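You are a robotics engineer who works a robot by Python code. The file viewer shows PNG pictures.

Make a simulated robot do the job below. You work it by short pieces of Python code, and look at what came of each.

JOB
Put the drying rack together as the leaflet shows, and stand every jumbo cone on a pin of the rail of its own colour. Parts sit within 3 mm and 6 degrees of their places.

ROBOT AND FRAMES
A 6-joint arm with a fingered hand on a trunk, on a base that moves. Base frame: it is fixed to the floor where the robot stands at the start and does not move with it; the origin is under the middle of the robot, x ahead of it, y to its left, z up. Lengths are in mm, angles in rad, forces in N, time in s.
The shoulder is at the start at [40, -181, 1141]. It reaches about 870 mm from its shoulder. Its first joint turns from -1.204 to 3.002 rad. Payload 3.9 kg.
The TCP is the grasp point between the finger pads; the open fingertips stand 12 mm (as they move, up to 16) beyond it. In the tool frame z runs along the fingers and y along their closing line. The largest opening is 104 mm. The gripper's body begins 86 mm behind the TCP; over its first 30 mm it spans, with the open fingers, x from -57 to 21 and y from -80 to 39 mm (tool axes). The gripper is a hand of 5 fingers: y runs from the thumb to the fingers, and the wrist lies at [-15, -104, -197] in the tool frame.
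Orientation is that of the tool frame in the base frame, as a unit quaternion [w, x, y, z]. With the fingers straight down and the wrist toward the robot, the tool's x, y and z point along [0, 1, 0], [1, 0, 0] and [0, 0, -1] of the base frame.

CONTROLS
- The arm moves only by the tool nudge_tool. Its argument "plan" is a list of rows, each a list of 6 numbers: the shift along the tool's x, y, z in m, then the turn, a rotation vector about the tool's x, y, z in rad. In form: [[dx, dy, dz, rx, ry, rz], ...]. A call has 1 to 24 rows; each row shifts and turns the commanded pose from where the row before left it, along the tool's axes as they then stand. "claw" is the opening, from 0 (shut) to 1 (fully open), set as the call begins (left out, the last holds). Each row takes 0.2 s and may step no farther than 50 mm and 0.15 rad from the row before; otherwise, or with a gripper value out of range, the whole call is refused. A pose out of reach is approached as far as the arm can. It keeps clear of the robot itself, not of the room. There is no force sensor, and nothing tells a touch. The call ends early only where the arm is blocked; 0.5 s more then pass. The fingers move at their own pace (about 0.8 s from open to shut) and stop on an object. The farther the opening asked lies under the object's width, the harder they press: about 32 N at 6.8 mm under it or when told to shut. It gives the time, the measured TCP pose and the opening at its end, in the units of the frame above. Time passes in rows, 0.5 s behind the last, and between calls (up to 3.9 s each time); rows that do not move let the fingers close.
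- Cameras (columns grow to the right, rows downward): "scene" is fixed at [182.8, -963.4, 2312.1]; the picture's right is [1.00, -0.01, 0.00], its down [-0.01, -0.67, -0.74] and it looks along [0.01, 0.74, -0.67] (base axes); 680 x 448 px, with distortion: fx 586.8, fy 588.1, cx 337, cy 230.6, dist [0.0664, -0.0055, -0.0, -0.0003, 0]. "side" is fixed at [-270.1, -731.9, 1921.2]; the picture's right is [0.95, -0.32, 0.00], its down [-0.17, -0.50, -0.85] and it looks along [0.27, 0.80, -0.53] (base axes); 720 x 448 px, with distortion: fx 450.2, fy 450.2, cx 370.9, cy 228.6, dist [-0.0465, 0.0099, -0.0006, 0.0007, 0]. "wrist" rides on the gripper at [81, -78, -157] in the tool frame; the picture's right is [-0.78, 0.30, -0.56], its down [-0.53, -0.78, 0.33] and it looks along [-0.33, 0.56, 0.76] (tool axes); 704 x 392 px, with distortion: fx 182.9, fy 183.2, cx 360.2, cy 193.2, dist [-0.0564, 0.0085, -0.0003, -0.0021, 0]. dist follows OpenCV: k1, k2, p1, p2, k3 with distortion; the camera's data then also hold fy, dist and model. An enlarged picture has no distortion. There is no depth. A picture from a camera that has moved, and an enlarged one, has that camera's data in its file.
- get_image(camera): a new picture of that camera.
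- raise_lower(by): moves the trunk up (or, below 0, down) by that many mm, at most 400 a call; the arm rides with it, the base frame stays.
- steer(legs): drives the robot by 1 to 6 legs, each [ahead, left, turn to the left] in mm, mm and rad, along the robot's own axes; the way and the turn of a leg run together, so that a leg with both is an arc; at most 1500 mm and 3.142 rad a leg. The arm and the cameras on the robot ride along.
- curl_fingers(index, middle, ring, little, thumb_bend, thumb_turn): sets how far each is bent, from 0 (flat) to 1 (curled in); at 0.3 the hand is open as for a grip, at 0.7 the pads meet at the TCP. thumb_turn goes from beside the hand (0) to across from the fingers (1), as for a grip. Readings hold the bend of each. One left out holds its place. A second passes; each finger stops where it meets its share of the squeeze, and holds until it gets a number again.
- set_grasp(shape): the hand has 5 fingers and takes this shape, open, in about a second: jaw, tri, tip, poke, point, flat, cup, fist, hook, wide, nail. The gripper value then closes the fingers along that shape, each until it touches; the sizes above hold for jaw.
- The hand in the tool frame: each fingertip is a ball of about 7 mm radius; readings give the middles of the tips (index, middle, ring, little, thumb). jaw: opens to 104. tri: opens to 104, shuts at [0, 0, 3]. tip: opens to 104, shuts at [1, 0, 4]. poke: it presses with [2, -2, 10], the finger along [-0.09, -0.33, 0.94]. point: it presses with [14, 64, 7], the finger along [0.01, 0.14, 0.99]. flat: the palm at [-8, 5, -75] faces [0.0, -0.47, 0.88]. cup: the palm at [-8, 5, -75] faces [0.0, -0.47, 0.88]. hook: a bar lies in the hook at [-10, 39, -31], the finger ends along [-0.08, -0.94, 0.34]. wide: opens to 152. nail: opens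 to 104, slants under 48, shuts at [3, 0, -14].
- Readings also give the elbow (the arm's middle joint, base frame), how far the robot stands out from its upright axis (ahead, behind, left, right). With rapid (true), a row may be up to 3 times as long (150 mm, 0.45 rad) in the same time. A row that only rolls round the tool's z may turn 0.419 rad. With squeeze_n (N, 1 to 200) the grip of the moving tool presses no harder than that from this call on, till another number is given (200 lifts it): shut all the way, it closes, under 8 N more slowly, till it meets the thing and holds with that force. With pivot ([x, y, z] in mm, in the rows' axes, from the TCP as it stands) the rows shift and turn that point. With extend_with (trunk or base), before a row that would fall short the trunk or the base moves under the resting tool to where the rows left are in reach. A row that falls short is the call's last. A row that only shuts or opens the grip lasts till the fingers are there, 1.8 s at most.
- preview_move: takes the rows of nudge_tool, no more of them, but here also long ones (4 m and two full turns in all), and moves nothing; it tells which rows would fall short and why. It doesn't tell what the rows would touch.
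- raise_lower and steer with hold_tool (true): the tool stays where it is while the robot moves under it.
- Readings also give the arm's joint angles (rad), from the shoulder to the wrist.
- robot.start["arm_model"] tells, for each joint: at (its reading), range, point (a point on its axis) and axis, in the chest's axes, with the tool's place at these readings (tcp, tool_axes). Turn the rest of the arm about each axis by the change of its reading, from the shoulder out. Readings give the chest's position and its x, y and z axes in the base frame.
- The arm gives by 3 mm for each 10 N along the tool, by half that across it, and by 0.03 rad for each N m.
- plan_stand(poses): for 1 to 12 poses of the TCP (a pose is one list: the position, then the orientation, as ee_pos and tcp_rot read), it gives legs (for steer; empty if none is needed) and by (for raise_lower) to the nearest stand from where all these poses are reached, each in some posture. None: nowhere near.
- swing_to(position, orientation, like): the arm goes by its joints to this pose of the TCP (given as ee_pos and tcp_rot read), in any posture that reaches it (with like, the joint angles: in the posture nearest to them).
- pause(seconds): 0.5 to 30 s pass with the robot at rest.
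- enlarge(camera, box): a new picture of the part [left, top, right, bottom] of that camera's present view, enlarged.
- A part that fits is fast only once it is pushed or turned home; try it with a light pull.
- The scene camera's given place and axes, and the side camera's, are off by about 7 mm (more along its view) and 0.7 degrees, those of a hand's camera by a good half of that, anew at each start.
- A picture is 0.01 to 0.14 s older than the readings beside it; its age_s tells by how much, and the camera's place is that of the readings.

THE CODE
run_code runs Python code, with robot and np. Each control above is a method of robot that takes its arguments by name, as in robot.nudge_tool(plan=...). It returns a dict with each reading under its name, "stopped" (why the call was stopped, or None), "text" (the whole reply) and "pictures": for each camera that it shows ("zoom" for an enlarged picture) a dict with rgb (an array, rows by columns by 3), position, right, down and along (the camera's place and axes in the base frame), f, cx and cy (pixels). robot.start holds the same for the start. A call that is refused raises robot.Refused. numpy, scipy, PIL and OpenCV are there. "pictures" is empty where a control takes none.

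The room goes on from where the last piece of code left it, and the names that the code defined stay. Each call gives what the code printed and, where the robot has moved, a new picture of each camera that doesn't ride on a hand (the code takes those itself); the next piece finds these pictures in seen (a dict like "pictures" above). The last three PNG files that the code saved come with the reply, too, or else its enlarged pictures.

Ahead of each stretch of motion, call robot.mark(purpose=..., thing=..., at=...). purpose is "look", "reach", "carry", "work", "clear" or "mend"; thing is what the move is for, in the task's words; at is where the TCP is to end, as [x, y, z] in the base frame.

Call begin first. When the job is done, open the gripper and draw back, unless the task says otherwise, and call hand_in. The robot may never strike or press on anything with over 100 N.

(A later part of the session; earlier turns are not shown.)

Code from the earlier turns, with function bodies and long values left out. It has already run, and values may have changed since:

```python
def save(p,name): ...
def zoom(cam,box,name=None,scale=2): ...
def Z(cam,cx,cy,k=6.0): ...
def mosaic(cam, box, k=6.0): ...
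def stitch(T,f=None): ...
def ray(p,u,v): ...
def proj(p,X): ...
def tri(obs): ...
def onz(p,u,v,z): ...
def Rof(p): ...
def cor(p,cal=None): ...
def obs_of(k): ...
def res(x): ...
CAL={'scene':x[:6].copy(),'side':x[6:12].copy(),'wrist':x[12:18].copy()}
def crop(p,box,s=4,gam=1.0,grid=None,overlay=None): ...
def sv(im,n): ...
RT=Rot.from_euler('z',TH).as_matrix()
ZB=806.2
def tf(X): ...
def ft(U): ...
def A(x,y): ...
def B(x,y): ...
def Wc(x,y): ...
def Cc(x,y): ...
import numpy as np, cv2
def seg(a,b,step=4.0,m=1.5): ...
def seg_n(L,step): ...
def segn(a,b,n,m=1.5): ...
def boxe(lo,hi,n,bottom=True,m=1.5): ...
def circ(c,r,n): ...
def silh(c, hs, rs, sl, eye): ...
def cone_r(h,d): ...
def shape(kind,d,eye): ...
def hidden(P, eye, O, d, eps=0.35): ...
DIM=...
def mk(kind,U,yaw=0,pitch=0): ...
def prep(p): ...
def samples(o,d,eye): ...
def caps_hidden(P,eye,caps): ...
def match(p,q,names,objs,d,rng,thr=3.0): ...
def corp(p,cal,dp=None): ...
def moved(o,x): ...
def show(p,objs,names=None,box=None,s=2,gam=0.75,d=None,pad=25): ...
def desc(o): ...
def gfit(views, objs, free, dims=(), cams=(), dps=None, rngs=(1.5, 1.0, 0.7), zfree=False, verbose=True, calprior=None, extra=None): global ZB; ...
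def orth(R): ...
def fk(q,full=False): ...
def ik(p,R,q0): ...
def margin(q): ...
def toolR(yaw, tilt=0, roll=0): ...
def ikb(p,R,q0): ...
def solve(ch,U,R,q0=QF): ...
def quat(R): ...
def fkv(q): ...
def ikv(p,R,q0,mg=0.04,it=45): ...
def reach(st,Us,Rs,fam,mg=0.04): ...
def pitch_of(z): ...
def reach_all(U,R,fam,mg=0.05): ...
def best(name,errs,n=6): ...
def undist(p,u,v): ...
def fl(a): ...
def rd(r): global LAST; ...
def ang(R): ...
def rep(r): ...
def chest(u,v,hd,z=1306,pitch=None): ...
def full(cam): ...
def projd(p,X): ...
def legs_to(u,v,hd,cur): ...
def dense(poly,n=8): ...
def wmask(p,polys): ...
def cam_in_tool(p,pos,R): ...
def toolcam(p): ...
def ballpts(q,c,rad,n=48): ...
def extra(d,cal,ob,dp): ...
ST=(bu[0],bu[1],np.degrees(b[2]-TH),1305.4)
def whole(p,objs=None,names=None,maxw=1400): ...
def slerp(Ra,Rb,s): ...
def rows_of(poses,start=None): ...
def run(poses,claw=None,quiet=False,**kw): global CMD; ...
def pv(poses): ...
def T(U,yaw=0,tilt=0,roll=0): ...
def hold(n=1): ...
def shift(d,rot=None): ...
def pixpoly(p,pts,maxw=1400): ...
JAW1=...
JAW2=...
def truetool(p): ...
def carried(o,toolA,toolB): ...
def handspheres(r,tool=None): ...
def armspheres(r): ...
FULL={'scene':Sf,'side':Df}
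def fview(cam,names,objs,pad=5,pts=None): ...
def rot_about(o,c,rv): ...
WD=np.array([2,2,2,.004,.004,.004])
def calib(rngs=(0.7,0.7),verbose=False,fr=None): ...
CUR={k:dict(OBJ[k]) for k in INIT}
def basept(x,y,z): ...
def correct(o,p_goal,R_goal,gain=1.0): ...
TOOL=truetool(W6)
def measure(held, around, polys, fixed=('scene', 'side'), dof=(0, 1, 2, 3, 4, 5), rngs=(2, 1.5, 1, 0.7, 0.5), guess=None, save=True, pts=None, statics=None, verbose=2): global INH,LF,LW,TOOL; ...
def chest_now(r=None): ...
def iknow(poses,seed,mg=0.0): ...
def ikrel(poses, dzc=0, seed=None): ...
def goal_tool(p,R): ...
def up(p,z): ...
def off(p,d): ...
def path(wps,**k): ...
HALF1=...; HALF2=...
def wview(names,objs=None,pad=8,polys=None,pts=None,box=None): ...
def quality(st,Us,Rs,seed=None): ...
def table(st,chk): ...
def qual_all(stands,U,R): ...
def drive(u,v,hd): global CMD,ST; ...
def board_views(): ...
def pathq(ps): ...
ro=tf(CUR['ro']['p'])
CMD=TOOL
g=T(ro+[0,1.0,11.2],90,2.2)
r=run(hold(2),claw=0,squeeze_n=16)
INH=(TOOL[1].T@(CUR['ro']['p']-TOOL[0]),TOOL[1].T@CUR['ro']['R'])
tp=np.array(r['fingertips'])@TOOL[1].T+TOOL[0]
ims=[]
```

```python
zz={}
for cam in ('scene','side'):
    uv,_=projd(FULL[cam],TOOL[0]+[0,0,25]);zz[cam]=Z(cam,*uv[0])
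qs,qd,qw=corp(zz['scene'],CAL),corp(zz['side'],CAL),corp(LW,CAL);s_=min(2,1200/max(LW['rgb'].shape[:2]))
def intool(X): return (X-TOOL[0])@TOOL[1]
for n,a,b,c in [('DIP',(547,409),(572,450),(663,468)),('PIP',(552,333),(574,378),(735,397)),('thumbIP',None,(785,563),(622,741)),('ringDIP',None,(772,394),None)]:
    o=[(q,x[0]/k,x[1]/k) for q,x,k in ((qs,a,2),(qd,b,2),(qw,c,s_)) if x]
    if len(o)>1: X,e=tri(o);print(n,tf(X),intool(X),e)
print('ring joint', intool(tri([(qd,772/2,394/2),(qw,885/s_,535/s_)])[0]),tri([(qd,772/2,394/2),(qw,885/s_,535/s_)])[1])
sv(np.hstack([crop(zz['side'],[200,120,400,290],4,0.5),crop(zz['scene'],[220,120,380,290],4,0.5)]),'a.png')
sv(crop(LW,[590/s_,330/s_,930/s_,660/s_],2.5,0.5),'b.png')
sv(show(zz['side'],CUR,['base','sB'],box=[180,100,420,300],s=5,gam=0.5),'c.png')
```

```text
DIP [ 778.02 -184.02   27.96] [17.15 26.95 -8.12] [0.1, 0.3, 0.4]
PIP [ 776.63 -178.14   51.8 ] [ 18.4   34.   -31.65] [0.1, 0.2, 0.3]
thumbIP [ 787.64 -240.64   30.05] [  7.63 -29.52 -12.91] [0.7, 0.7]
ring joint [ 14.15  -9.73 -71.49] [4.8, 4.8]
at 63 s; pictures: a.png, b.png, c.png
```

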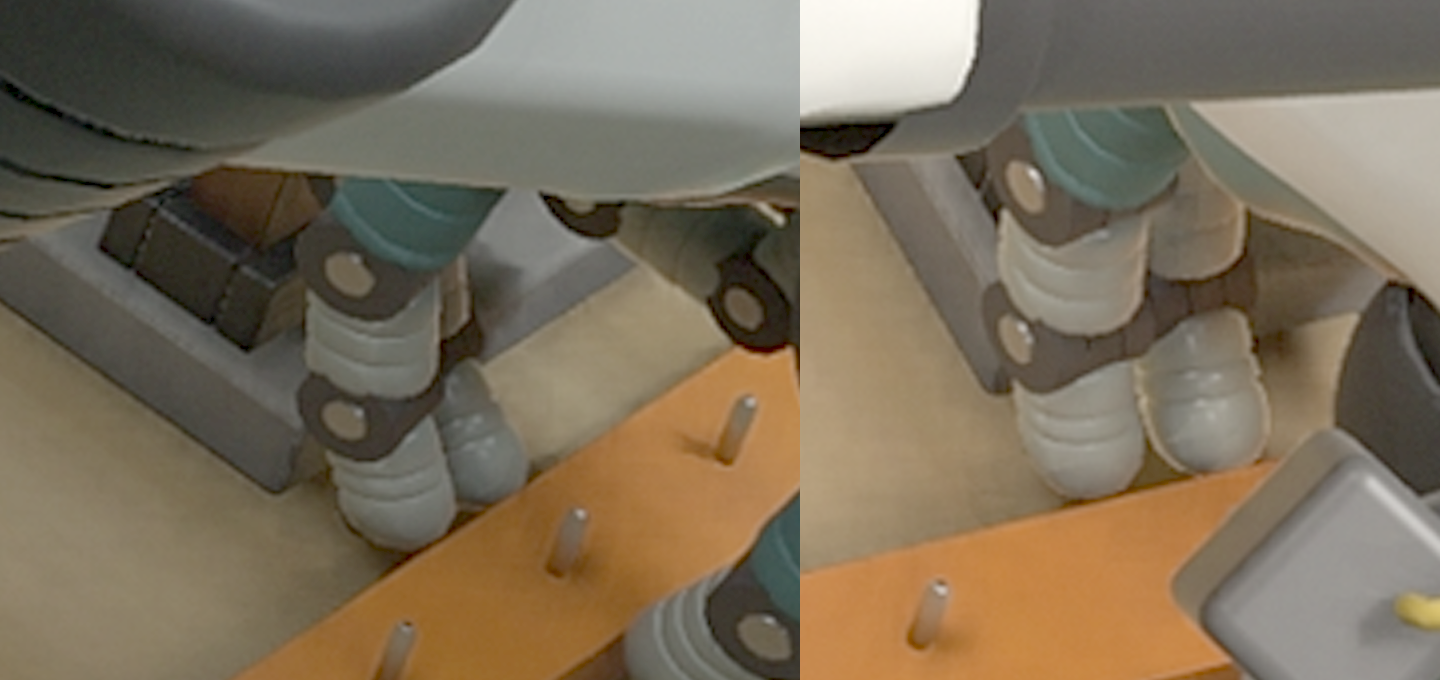

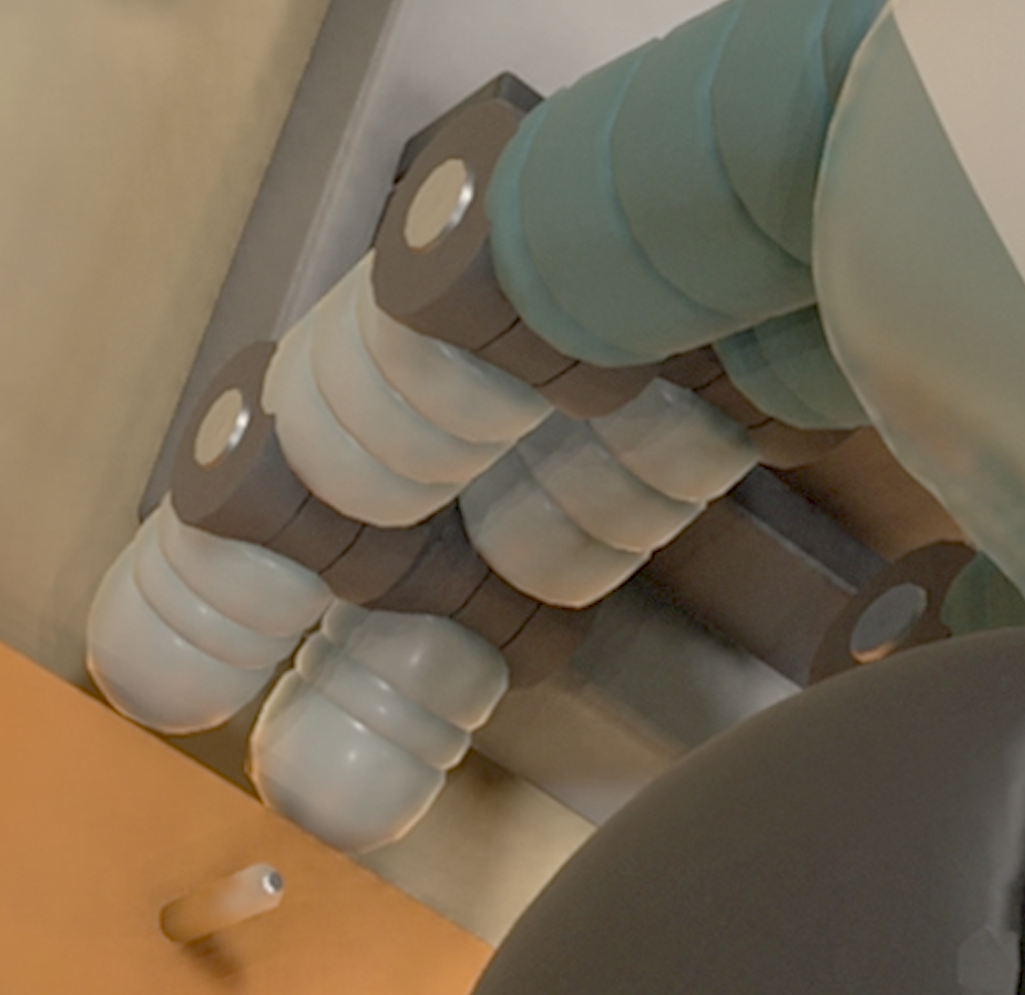

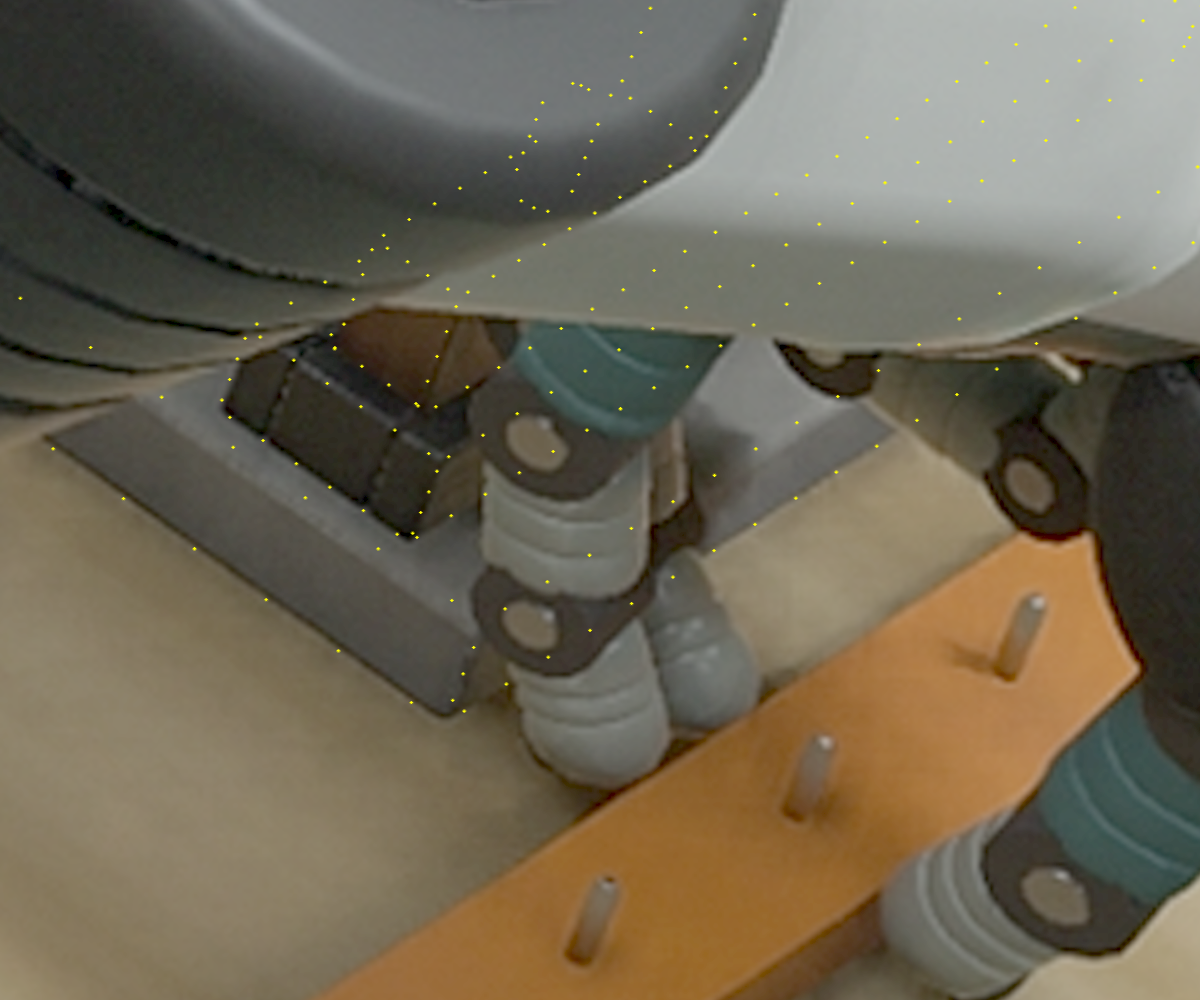

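```python
_run=run
def run(poses,claw=None,quiet=False,**kw):
    r=_run(poses,claw,quiet,**kw)
    for l in r['text'].split('\n'):
        if any(w in l for w in ('reach','short','block','bump')): print('!!',l)
    return r
robot.mark(purpose='mend',thing='orange rail',at=fl(ft([795,-222.5,11])))
r=run([shift(d) for d in ([0,0,4],[0,-3,6],[0,-7.5,6],[0,-10.5,6])]);print(r['fingertips'])
def refit(k,polys,guess=None,dof=(0,1,5),rngs=(3,2,1.5,1,0.7),box=None):
    global TOOL,LW
    if guess is not None: CUR[k]=guess
    LW=wview([],polys=polys,box=box);gfit([(LW,[j for j in CUR if j!=k])],CUR,{},dps={0:WD},rngs=(2.5,1.5,1,0.7),verbose=0);TOOL=truetool(LW)
    gfit([(LW,[k])],CUR,{k:list(dof)},rngs=rngs,verbose=2);print('tool',tf(TOOL[0]),ang(TOOL[1]),'vs cmd',RT.T@(TOOL[0]-CMD[0]))
refit('ro',[HALF1,HALF2,JAW1,JAW2],mk('rail',[795,-223,0],-0.5));sv(whole(LW,CUR,maxw=1000),'a.png')
```

```text
t 64.7 U [ 795.4  -223.56   18.41] [89.85  1.87  0.25] err [ 0.61 -0.25  1.21] [-0.33  0.25 -0.14] w 17.1
[[8.4, 15.9, 3.8], [-8.3, 15.0, 5.2], [-24.6, -6.2, -63.9], [-35.2, -7.0, -69.0], [0.0, -17.8, 2.8]]
ro [795.51, -222.22, 0.0, -1.23, 0.0, 0.0] sd [0.16, 0.17, 0.12] [('wr', 33, 128)]
n 55 med 1.48 inl 0.6
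tool [ 795.36 -223.82   18.35] [89.95  1.92  0.15] vs cmd [ 0.58 -0.51  1.15]
at 65 s; pictures: scene, side, a.png
```

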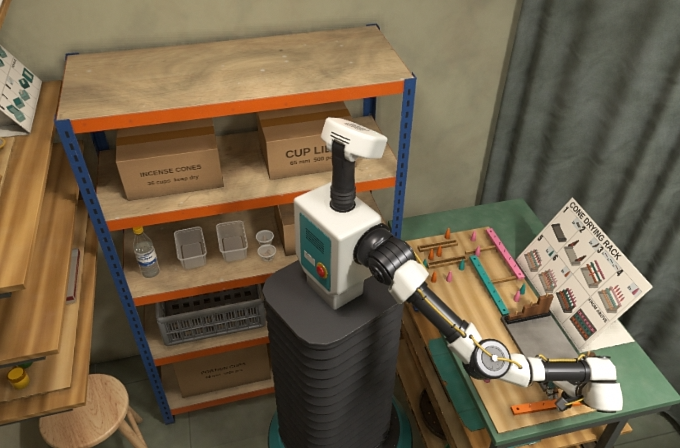

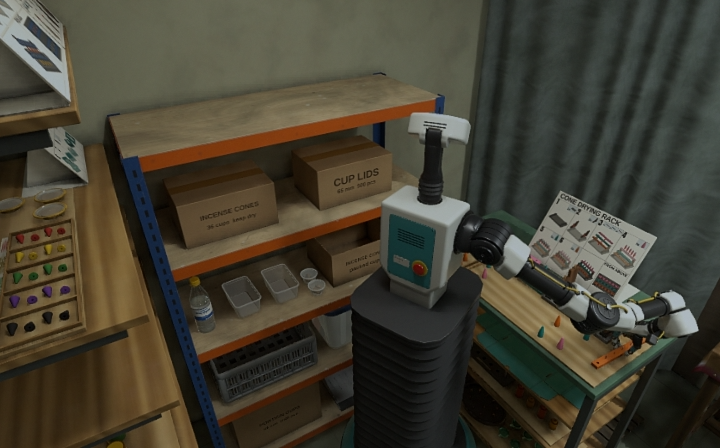

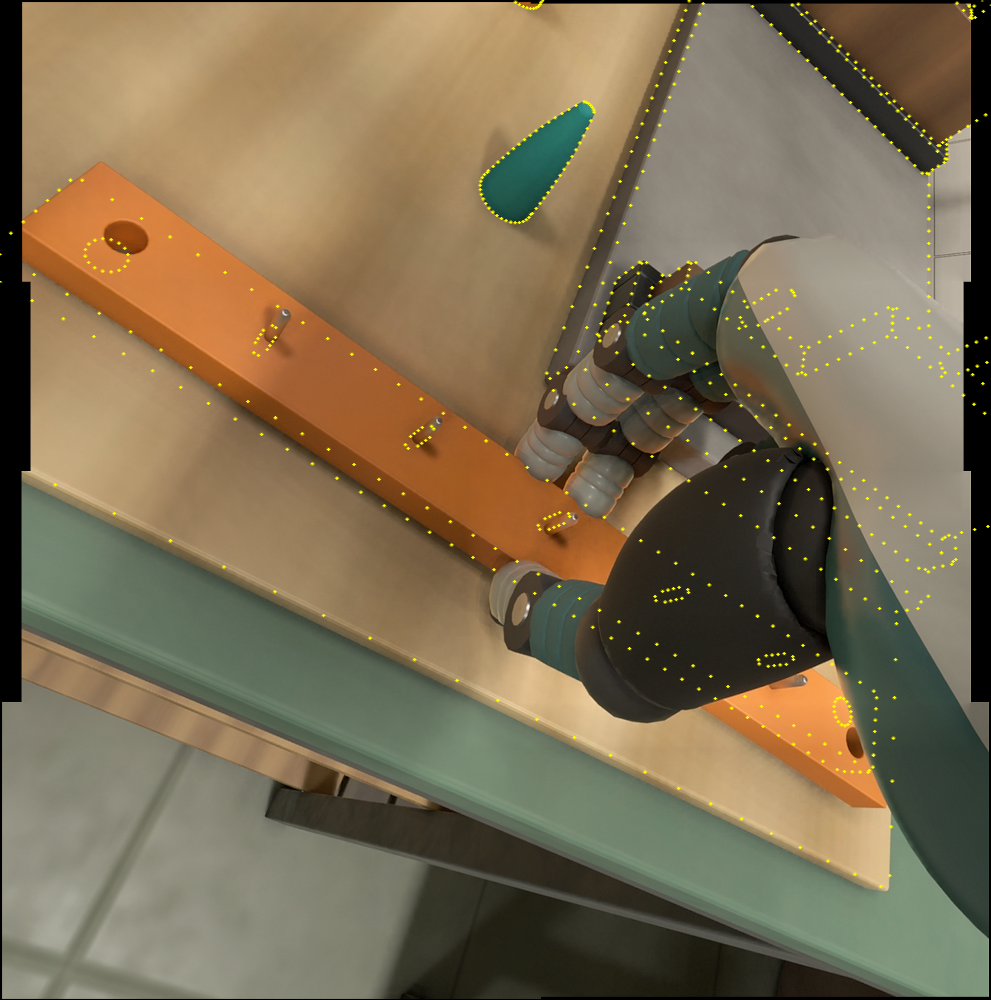

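```python
def score(p,k,objs,rng=0.5):
    q=corp(p,CAL);M=match(p,q,[k],objs,DIM,rng,thr=5)
    if k not in M: return 0
    idx,tgt,nrm,w,sc,n=M[k];P,_,_=samples(objs[k],DIM,q['position']);e=((proj(q,P[idx])-tgt)*nrm).sum(1)*w
    return float((np.abs(e)<1.5).sum())/max(n,1)
def multifit(views,k,guesses,dof,rngs=(3,2,1.2,0.7)):
    res=[]
    for g_ in guesses:
        ob={j:CUR[j] for j in CUR if np.linalg.norm(CUR[j]['p']-g_['p'])<200};ob[k]=g_
        try: gfit([(p,[k]) for p in views],ob,{k:list(dof)},rngs=rngs,verbose=0)
        except Exception as ex: continue
        res.append((np.mean([score(p,k,ob) for p in views]),ob[k]))
        if res[-1][0]>0.8: break
    res.sort(key=lambda x:-x[0]);CUR[k]=res[0][1];print(k,'scores',[round(x[0],2) for x in res],desc(CUR[k]));return res[0][0]
multifit([LW],'ro',[mk('rail',[796,-224,0],y) for y in (-4,-5.5,-2.5)],(0,1,5))
d=desc(CUR['ro']);g=T(np.array(d[:3])+[0,1.2,11.2],90+d[3]*0.3,2.2);print(tf(g[0]))
```

```text
ro scores [np.float64(0.6), np.float64(0.59), np.float64(0.21)] [795.76, -222.52, 0.0, -4.35, 0.0, 0.0]
[ 795.76 -221.32   11.2 ]
at 65 s; pictures: none, as the robot has not moved
```

```python
robot.mark(purpose='reach',thing='orange rail',at=fl(g[0]))
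g=T([795.3,-221.8,10.6],90,2.2)
r=run([(CMD[0]+(g[0]-CMD[0])*[1,1,0]*s1+[0,0,(g[0]-CMD[0])[2]*s2],g[1]) for s1,s2 in ((0.5,-0.15),(1,-0.15),(1,0.4),(1,0.85),(1,1))],claw=0.305);print(r['fingertips'])
p,R=rd(r)
if tf(p)[2]<13.2:
    r=run(hold(2),claw=0,squeeze_n=16);print(r['fingertips'])
refit('ro',[HALF1,HALF2,JAW1,JAW2]);sv(whole(LW,CUR,maxw=1000),'a.png')
```

```text
t 66.1 U [ 795.57 -222.36   14.01] [89.98  1.63  0.16] err [ 0.27 -0.56  3.41] [-0.57  0.16 -0.01] w 32.7
[[8.4, 22.4, 4.4], [-8.6, 22.9, 3.8], [-25.2, -7.4, -57.7], [-36.4, -8.3, -61.8], [1.6, -23.6, 2.1]]
ro [796.46, -222.58, 0.0, -3.68, 0.0, 0.0] sd [0.09, 0.06, 0.04] [('wr', 116, 133)]
n 129 med 0.44 inl 0.9
tool [ 795.54 -222.65   14.86] [90.    1.59  0.09] vs cmd [ 0.24 -0.85  4.26]
at 66 s; pictures: scene, side, a.png
```

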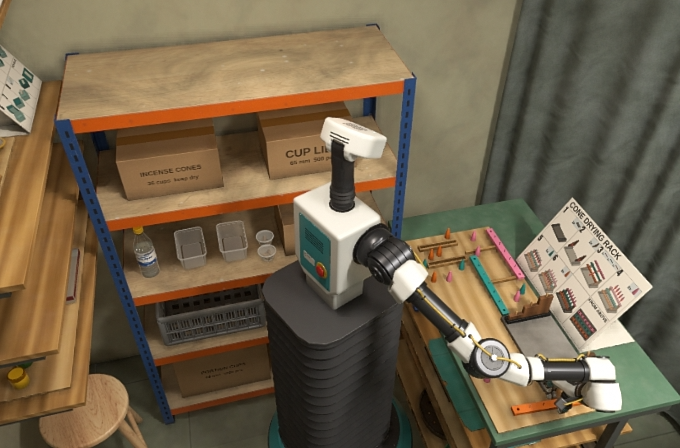

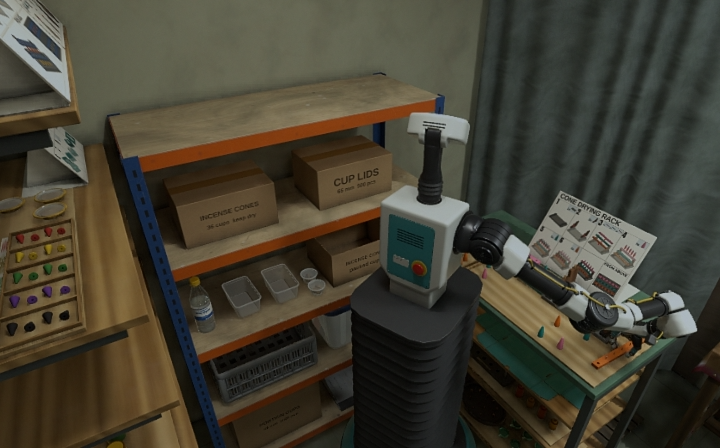

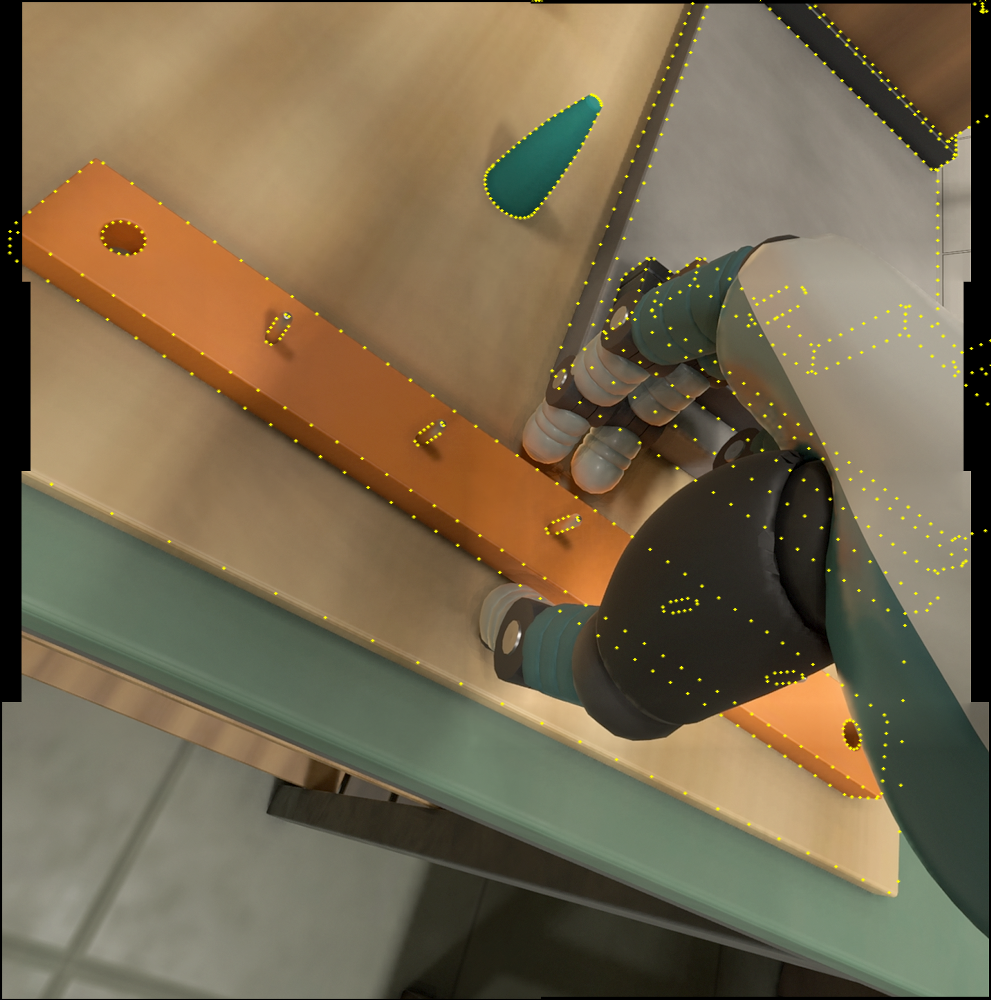

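```python
tp=np.array(r['fingertips'])@TOOL[1].T+TOOL[0];print(tf(tp),r['joint angles'])
print(robot.preview_move(plan=[[0,0,0.001,0,0,0]])['text'])
ims=[]
for cam in ('scene','side'):
    uv,_=projd(FULL[cam],TOOL[0]);z=Z(cam,*uv[0]);zz[cam]=z;q=corp(z,CAL);ov=[(proj(q,ballpts(q,t,7,24)),(255,255,0)) for t in tp[[0,1,4]]]
    ov+=[(proj(q,np.array([[t[0],t[1],ZB] for t in tp[[0,1,4]]])),(255,0,0))]
    c=proj(q,TOOL[0]);ims.append(crop(z,[c[0]-90,c[1]-80,c[0]+90,c[1]+70],7,0.55,None,ov))
q=corp(LW,CAL);ov=[(proj(q,ballpts(q,t,7,24)),(255,255,0)) for t in tp[[0,1,4]]]+[(proj(q,np.array([[t[0],t[1],ZB] for t in tp[[0,1,4]]])),(255,0,0))]
c=proj(q,TOOL[0]);sv(crop(LW,[c[0]-200,c[1]-230,c[0]+180,c[1]+230],2.5,0.6,None,ov),'c.png')
sv(ims[0],'a.png');sv(ims[1],'b.png')
```

```text
[[ 787.13 -200.13   11.1 ]
 [ 804.13 -199.65   11.69]
 [ 820.83 -231.64   72.3 ]
 [ 832.03 -232.66   76.35]
 [ 793.93 -246.18   12.11]] [0.272, 1.025, 0.0, 0.901, 1.646, -1.574, -1.763]
every row is in reach
fingertips at the last pose, as now bent (base frame): [[812.0, -16.0, 815.0], [827.0, -12.0, 815.0], [851.0, -40.0, 874.0], [862.0, -38.0, 879.0], [829.0, -60.0, 814.0]]
at 66 s; pictures: scene, side, c.png, a.png, b.png
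```

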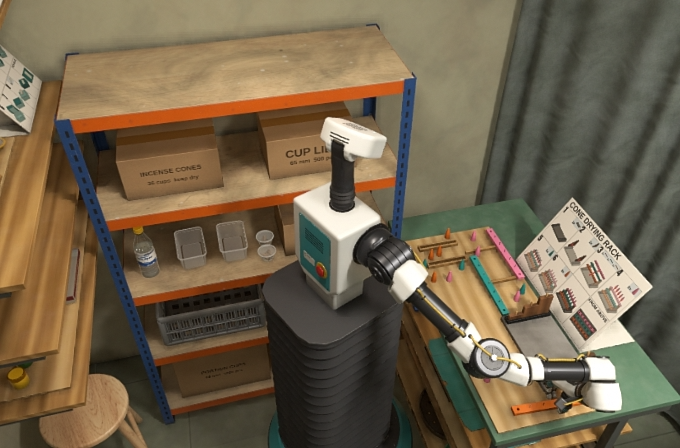

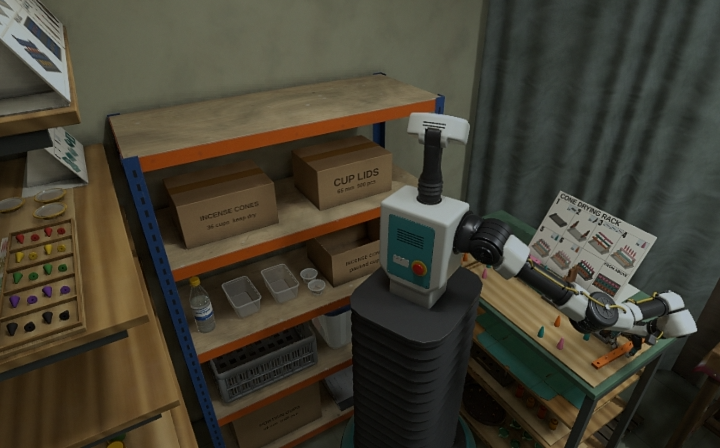

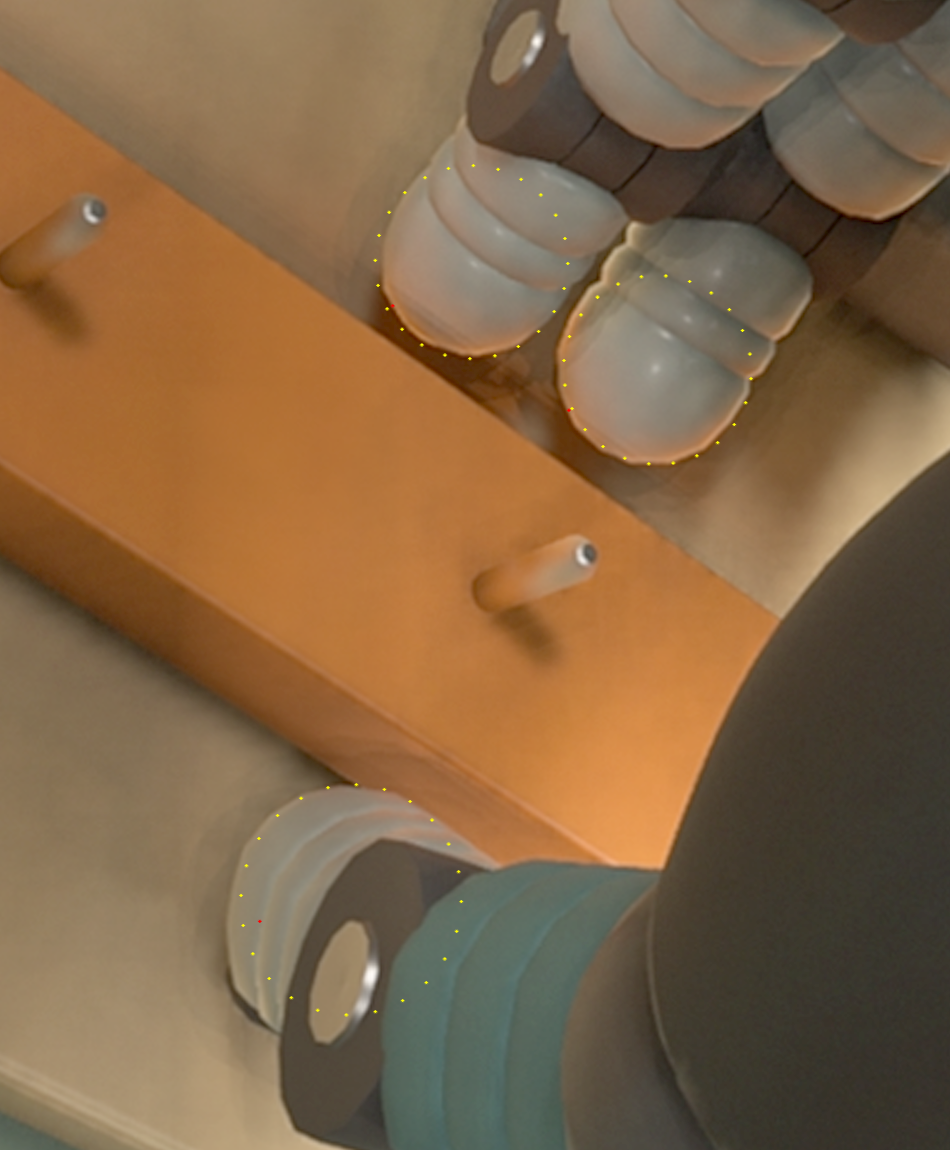

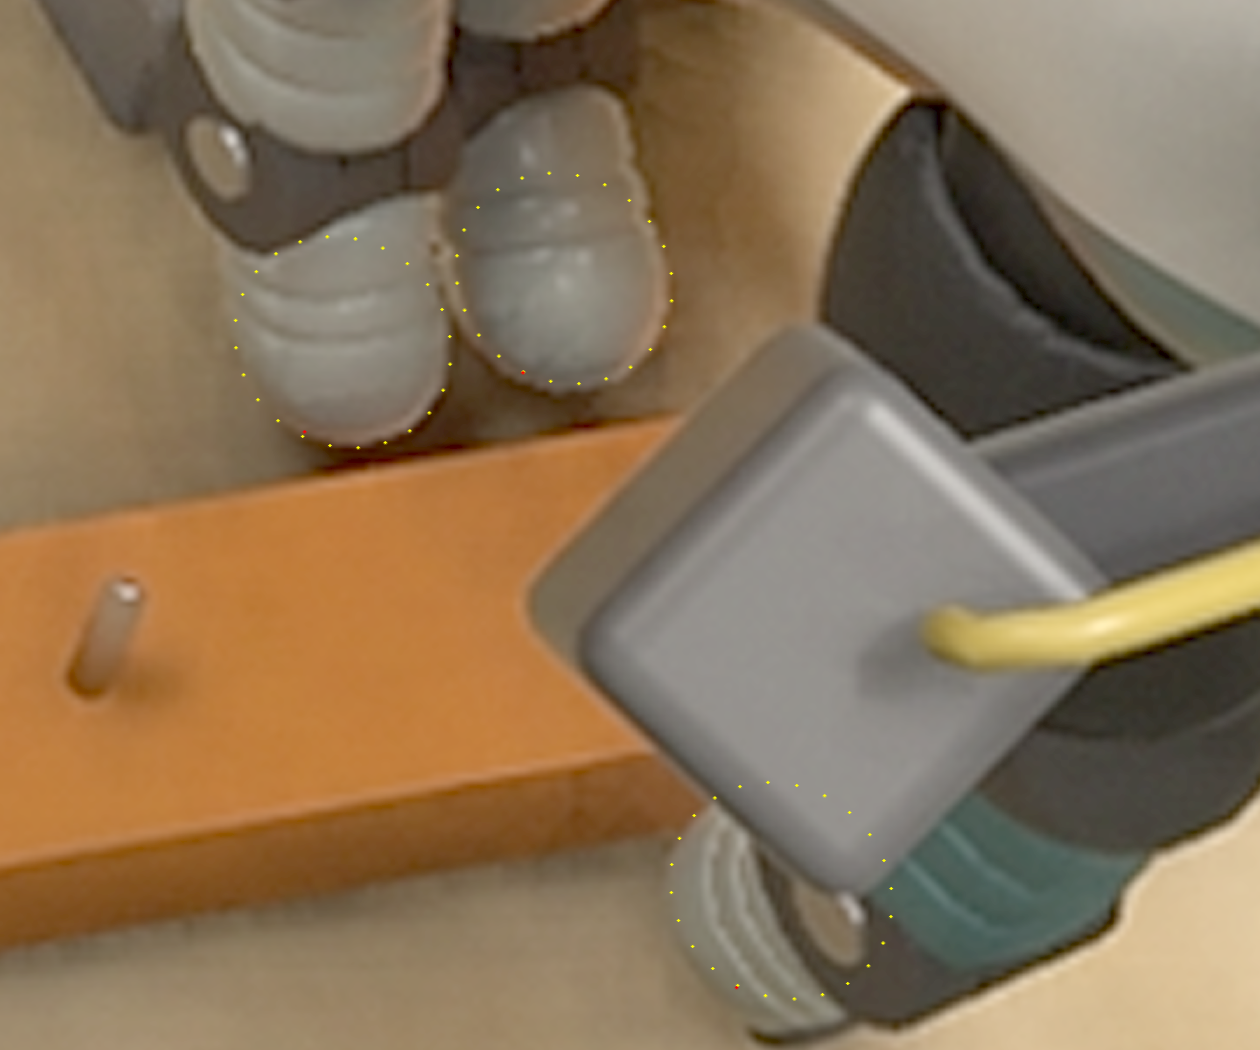

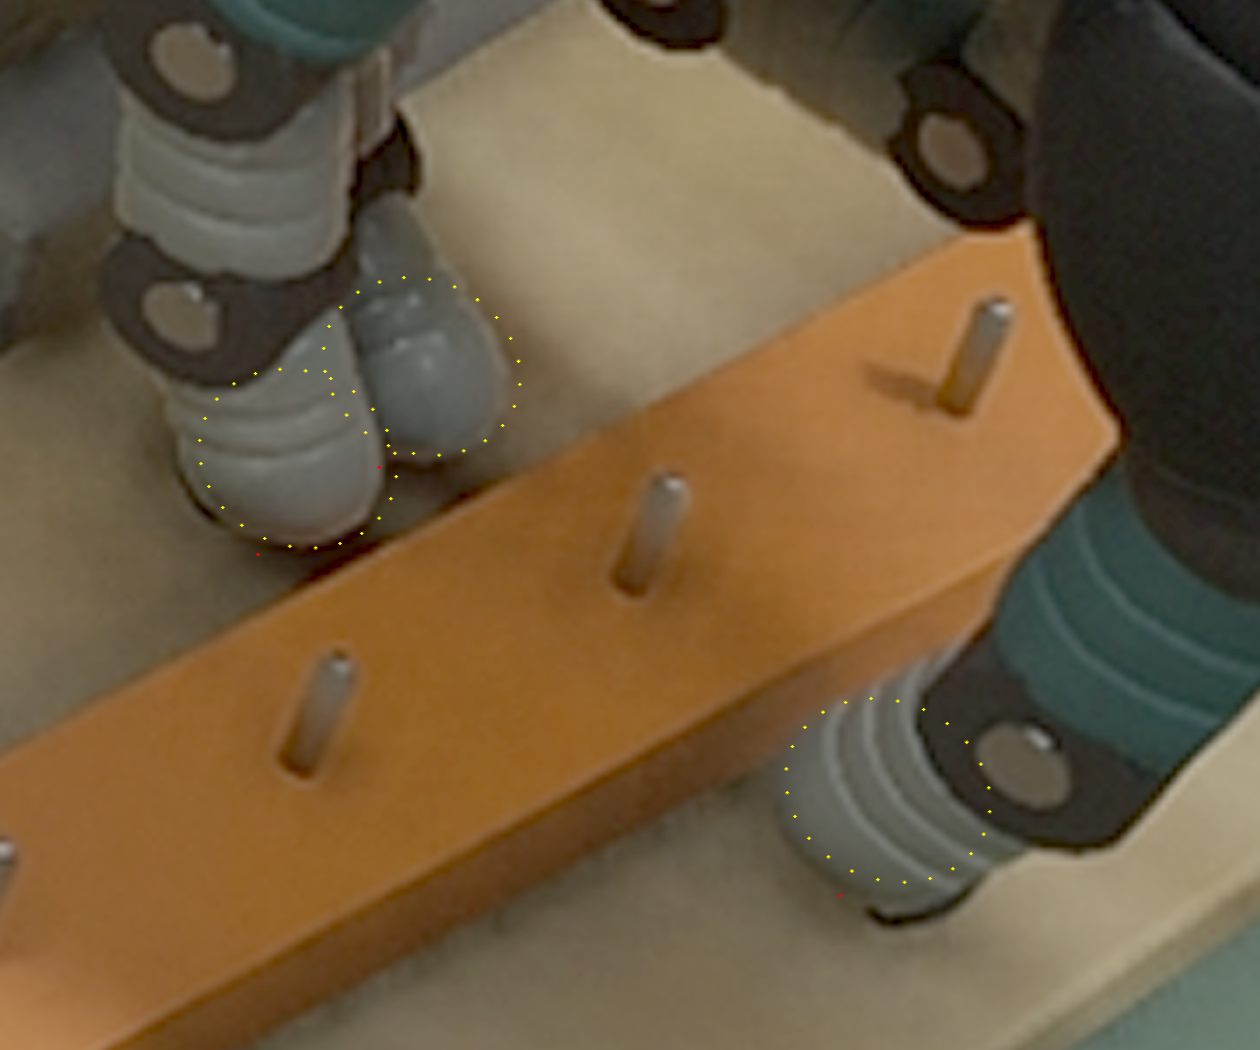

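```python
tg=shift([0.5,0.8,0.3],[-2.6,0,0])
r=run([tg]);r=run(hold(2),claw=0,squeeze_n=16);print(r['fingertips'])
robot.mark(purpose='carry',thing='orange rail',at=fl(ft([819,-37,58])))
c0=CMD;r=run([up(c0,z) for z in (3,8,15,22)]);print(r['fingertips'])
o0=CUR['ro'];LW=wview([],polys=[HALF1,HALF2,JAW1,JAW2]);gfit([(LW,[j for j in CUR if j!='ro'])],CUR,{},dps={0:WD},rngs=(2.5,1.5,1,0.7),verbose=0);TOOL=truetool(LW);print(tf(TOOL[0]),ang(TOOL[1]))
z=tf(TOOL[0])[2]-14
CUR['ro']=mk('rail',[796.4,-222.5,z],-3.7);LF={c:fview(c,['ro'],CUR,6) for c in ('scene','side')}
multifit([LW]+list(LF.values()),'ro',[mk('rail',[796.4,-222.5,z],y,pt) for y,pt in ((-3.7,0),(-1.5,0),(-6,0),(-3.7,2),(-3.7,-2))],range(6))
INH=(TOOL[1].T@(CUR['ro']['p']-TOOL[0]),TOOL[1].T@CUR['ro']['R']);print(INH[0])
sv(whole(LW,CUR,maxw=1000),'a.png');sv(whole(LF['side'],CUR,maxw=1200),'b.png')
```

```text
t 66.9 U [ 796.16 -221.58   13.21] [90.09 -0.53  0.41] err [ 0.36 -0.58  2.31] [-0.13  0.41  0.08] w 31.8
t 68.0 U [ 795.08 -220.92   14.61] [89.97 -0.32  0.27] err [-0.72  0.08  3.71] [ 0.08  0.27 -0.03] w 19.1
[[9.0, 17.0, 4.1], [-9.1, 16.3, 3.8], [-25.0, -6.7, -59.3], [-36.1, -8.0, -64.7], [0.6, -17.2, 2.8]]
t 69.3 U [ 795.76 -219.74   33.41] [89.97 -0.66  0.31] err [-0.04  1.26  0.51] [-0.26  0.31 -0.03] w 18.6
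[[9.0, 17.0, 4.1], [-9.1, 16.3, 3.8], [-25.6, -4.6, -66.2], [-36.5, -5.9, -71.3], [0.6, -17.2, 2.8]]
[ 795.68 -219.97   34.99] [90.04 -0.65  0.2 ]
ro scores [np.float64(0.93)] [795.43, -219.43, 20.81, -3.24, 1.02, -1.62]
[ 0.2   0.7  14.18]
at 69 s; pictures: scene, side, a.png, b.png
```

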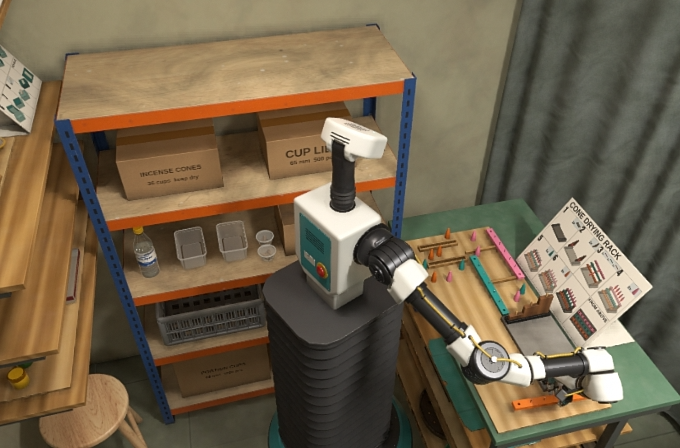

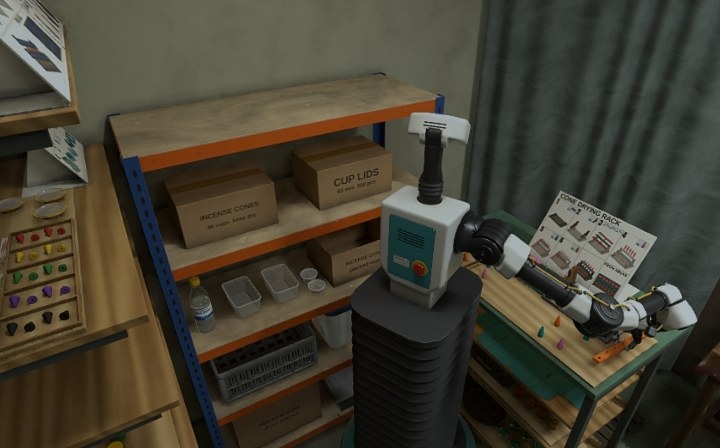

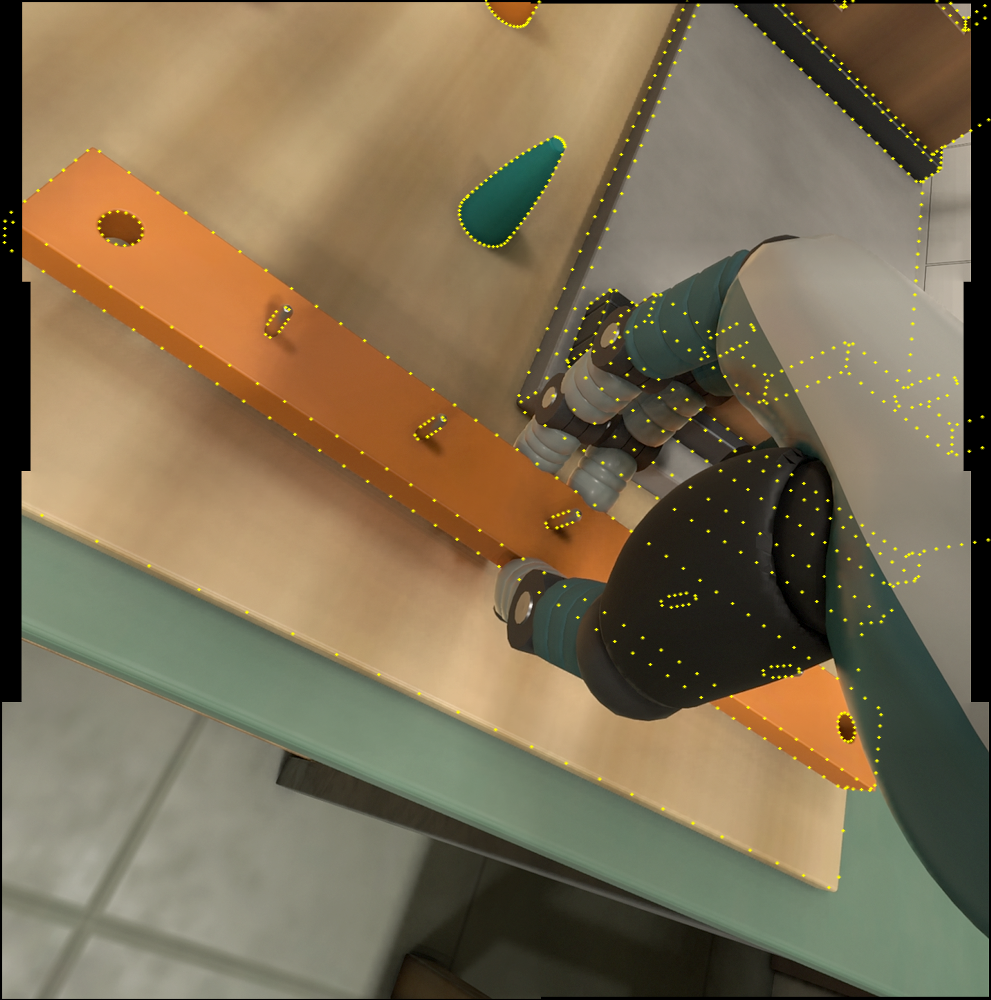

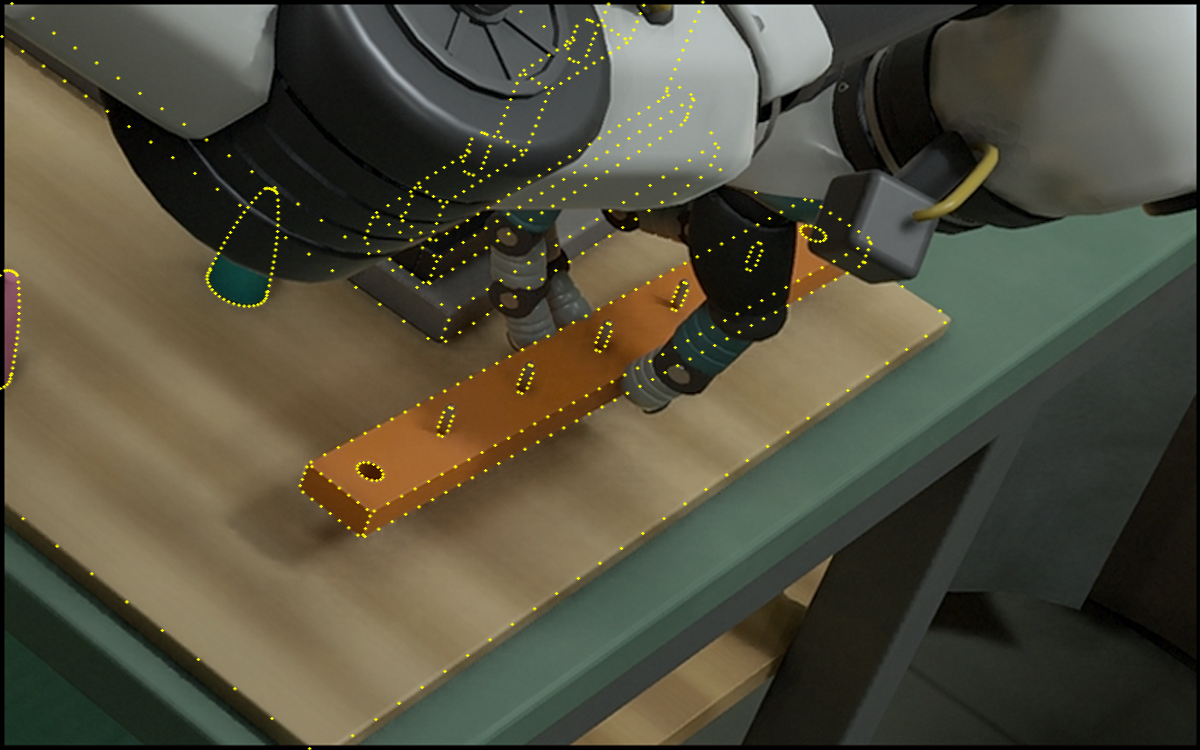

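```python
def dowel(s,i,h=0): o=CUR[s];return o['p']+o['R']@[(i-1)*DIM['sp'],0,DIM['sH']+i*DIM['sS']+h]
def railgoal(i,h,sign):
    a,b=dowel('sA',i,DIM['dH']-2),dowel('sB',i,DIM['dH']-2);x=(a-b)*sign;x[2]=0;x/=np.linalg.norm(x);R=np.array([x,np.cross([0,0,1.],x),[0,0,1.]]).T
    p=(a+b)/2;p[2]=(dowel('sA',i)[2]+dowel('sB',i)[2])/2+h;return p,R
CMD=TOOL
G0=goal_tool(*railgoal(0,DIM['dH']+7,-1));print(tf(G0[0]),ang(G0[1]),np.linalg.norm(dowel('sA',0)-dowel('sB',0)))
ps=path([T([793,-222,86],84),T([790,-170,88],28),T([795,-100,88],6),(G0[0]+RT@[-6,-12,5],G0[1]),G0],vmax=36,wmax=0.125,acc=10,alat=14,blend=18,v0=8,v1=6)
print(pathq(ps),[np.r_[tf(p[0]),ang(p[1])[0]].round(0).tolist() for p in ps]);print(pv(ps)[:100])
```

```text
[818.04 -37.15  83.22] [ 3.21  0.91 -0.91] 229.51845563943024
n=19 err 188 sv 0 margin 0.00 q4 1.04..2.15 maxdq 1.10 [[795.0, -220.0, 43.0, 89.0], [794.0, -221.0, 61.0, 87.0], [793.0, -221.0, 80.0, 84.0], [793.0, -218.0, 86.0, 80.0], [792.0, -213.0, 86.0, 74.0], [792.0, -206.0, 87.0, 67.0], [792.0, -200.0, 87.0, 60.0], [791.0, -194.0, 87.0, 53.0], [791.0, -187.0, 87.0, 46.0], [791.0, -181.0, 88.0, 39.0], [790.0, -174.0, 88.0, 32.0], [791.0, -163.0, 88.0, 26.0], [792.0, -141.0, 88.0, 19.0], [794.0, -119.0, 88.0, 12.0], [797.0, -96.0, 88.0, 6.0], [805.0, -72.0, 88.0, 4.0], [811.0, -53.0, 88.0, 3.0], [816.0, -42.0, 85.0, 3.0], [818.0, -37.0, 83.0, 3.0]]
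would fall short: row 7, 8, 9, 10, 11, 12, 13, 14, 15, 16, 17, 18, 19 (row 7: the arm can't take tha
at 69 s; pictures: scene, side
```

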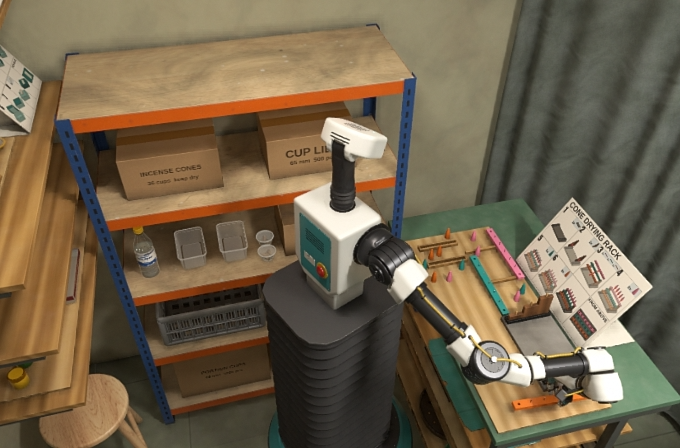

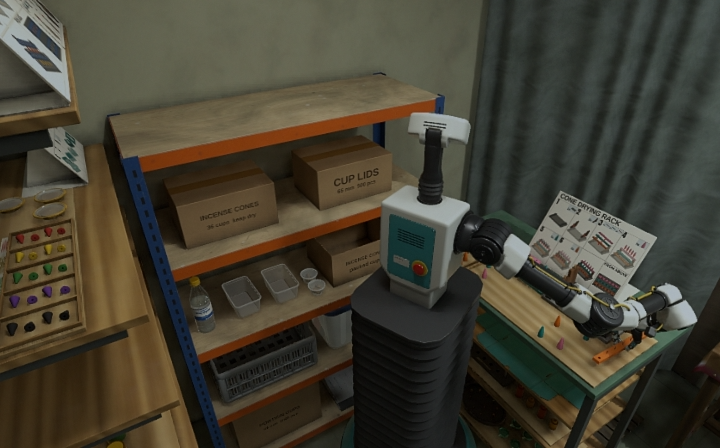

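```python
def pathq(ps,st=None):
    q,e,s,m=quality(st or ST,[tf(p) for p,R in ps],[R for p,R in ps]);return f"n={len(ps)} err {e.max():.0f} sv {s.min():.0f} margin {m.min():.2f} q4 {q[:,2].min():.2f}..{q[:,2].max():.2f} maxdq {np.abs(np.diff(q,axis=0)).max() if len(ps)>1 else 0:.2f}"
for dz in (48,52):
  st=ST[:3]+(ST[3]+dz,);s0=up(TOOL,dz)
  for nm,w in [('a',[T([793,-185,84],40),T([797,-100,84],8)]),('b',[T([800,-190,84],48),T([800,-130,84],16)])]:
    ps=path(w+[(G0[0]+RT@[-5,-14,2],G0[1]),G0],start=s0,vmax=36,wmax=0.125,acc=10,alat=14,blend=18,v0=8,v1=6);print(dz,nm,pathq(ps,st))
chk={'ko':([819,-37,60],0),'rt':([807,238,22],0),'kt':([865,-37,90],0),'kth':([845,-37,120],0),'rp':([929,371,22],0),'kp':([911,-37,120],0),'kph':([911,-37,152],0)}
for z in (1318,1280,1260,1240): table(ST[:3]+(z,),chk)
```

```text
48 a n=17 err 9 sv 0 margin 0.00 q4 0.99..1.91 maxdq 3.15
48 b n=17 err 3 sv 0 margin 0.33 q4 0.99..1.90 maxdq 1.38
52 a n=17 err 0 sv 6 margin 0.22 q4 0.99..1.90 maxdq 2.39
52 b n=17 err 0 sv 3 margin 0.37 q4 0.98..1.89 maxdq 0.77
[266, 181, 23, 1318] ko:86/0.71 rt:87/0.14 kt:89/0.81 kth:74/0.66 rp:X197 kp:93/0.77 kph:86/0.69
[266, 181, 23, 1280] ko:70/0.59 rt:93/0.11 kt:75/0.69 kth:58/0.55 rp:X35 kp:82/0.67 kph:75/0.59
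[266, 181, 23, 1260] ko:61/0.53 rt:95/0.10 kt:68/0.64 kth:50/0.50 rp:42/0.12 kp:76/0.62 kph:69/0.55
[266, 181, 23, 1240] ko:51/0.47 rt:96/0.08 kt:60/0.59 kth:41/0.45 rp:55/0.11 kp:70/0.58 kph:64/0.50
at 69 s; pictures: none, as the robot has not moved
```

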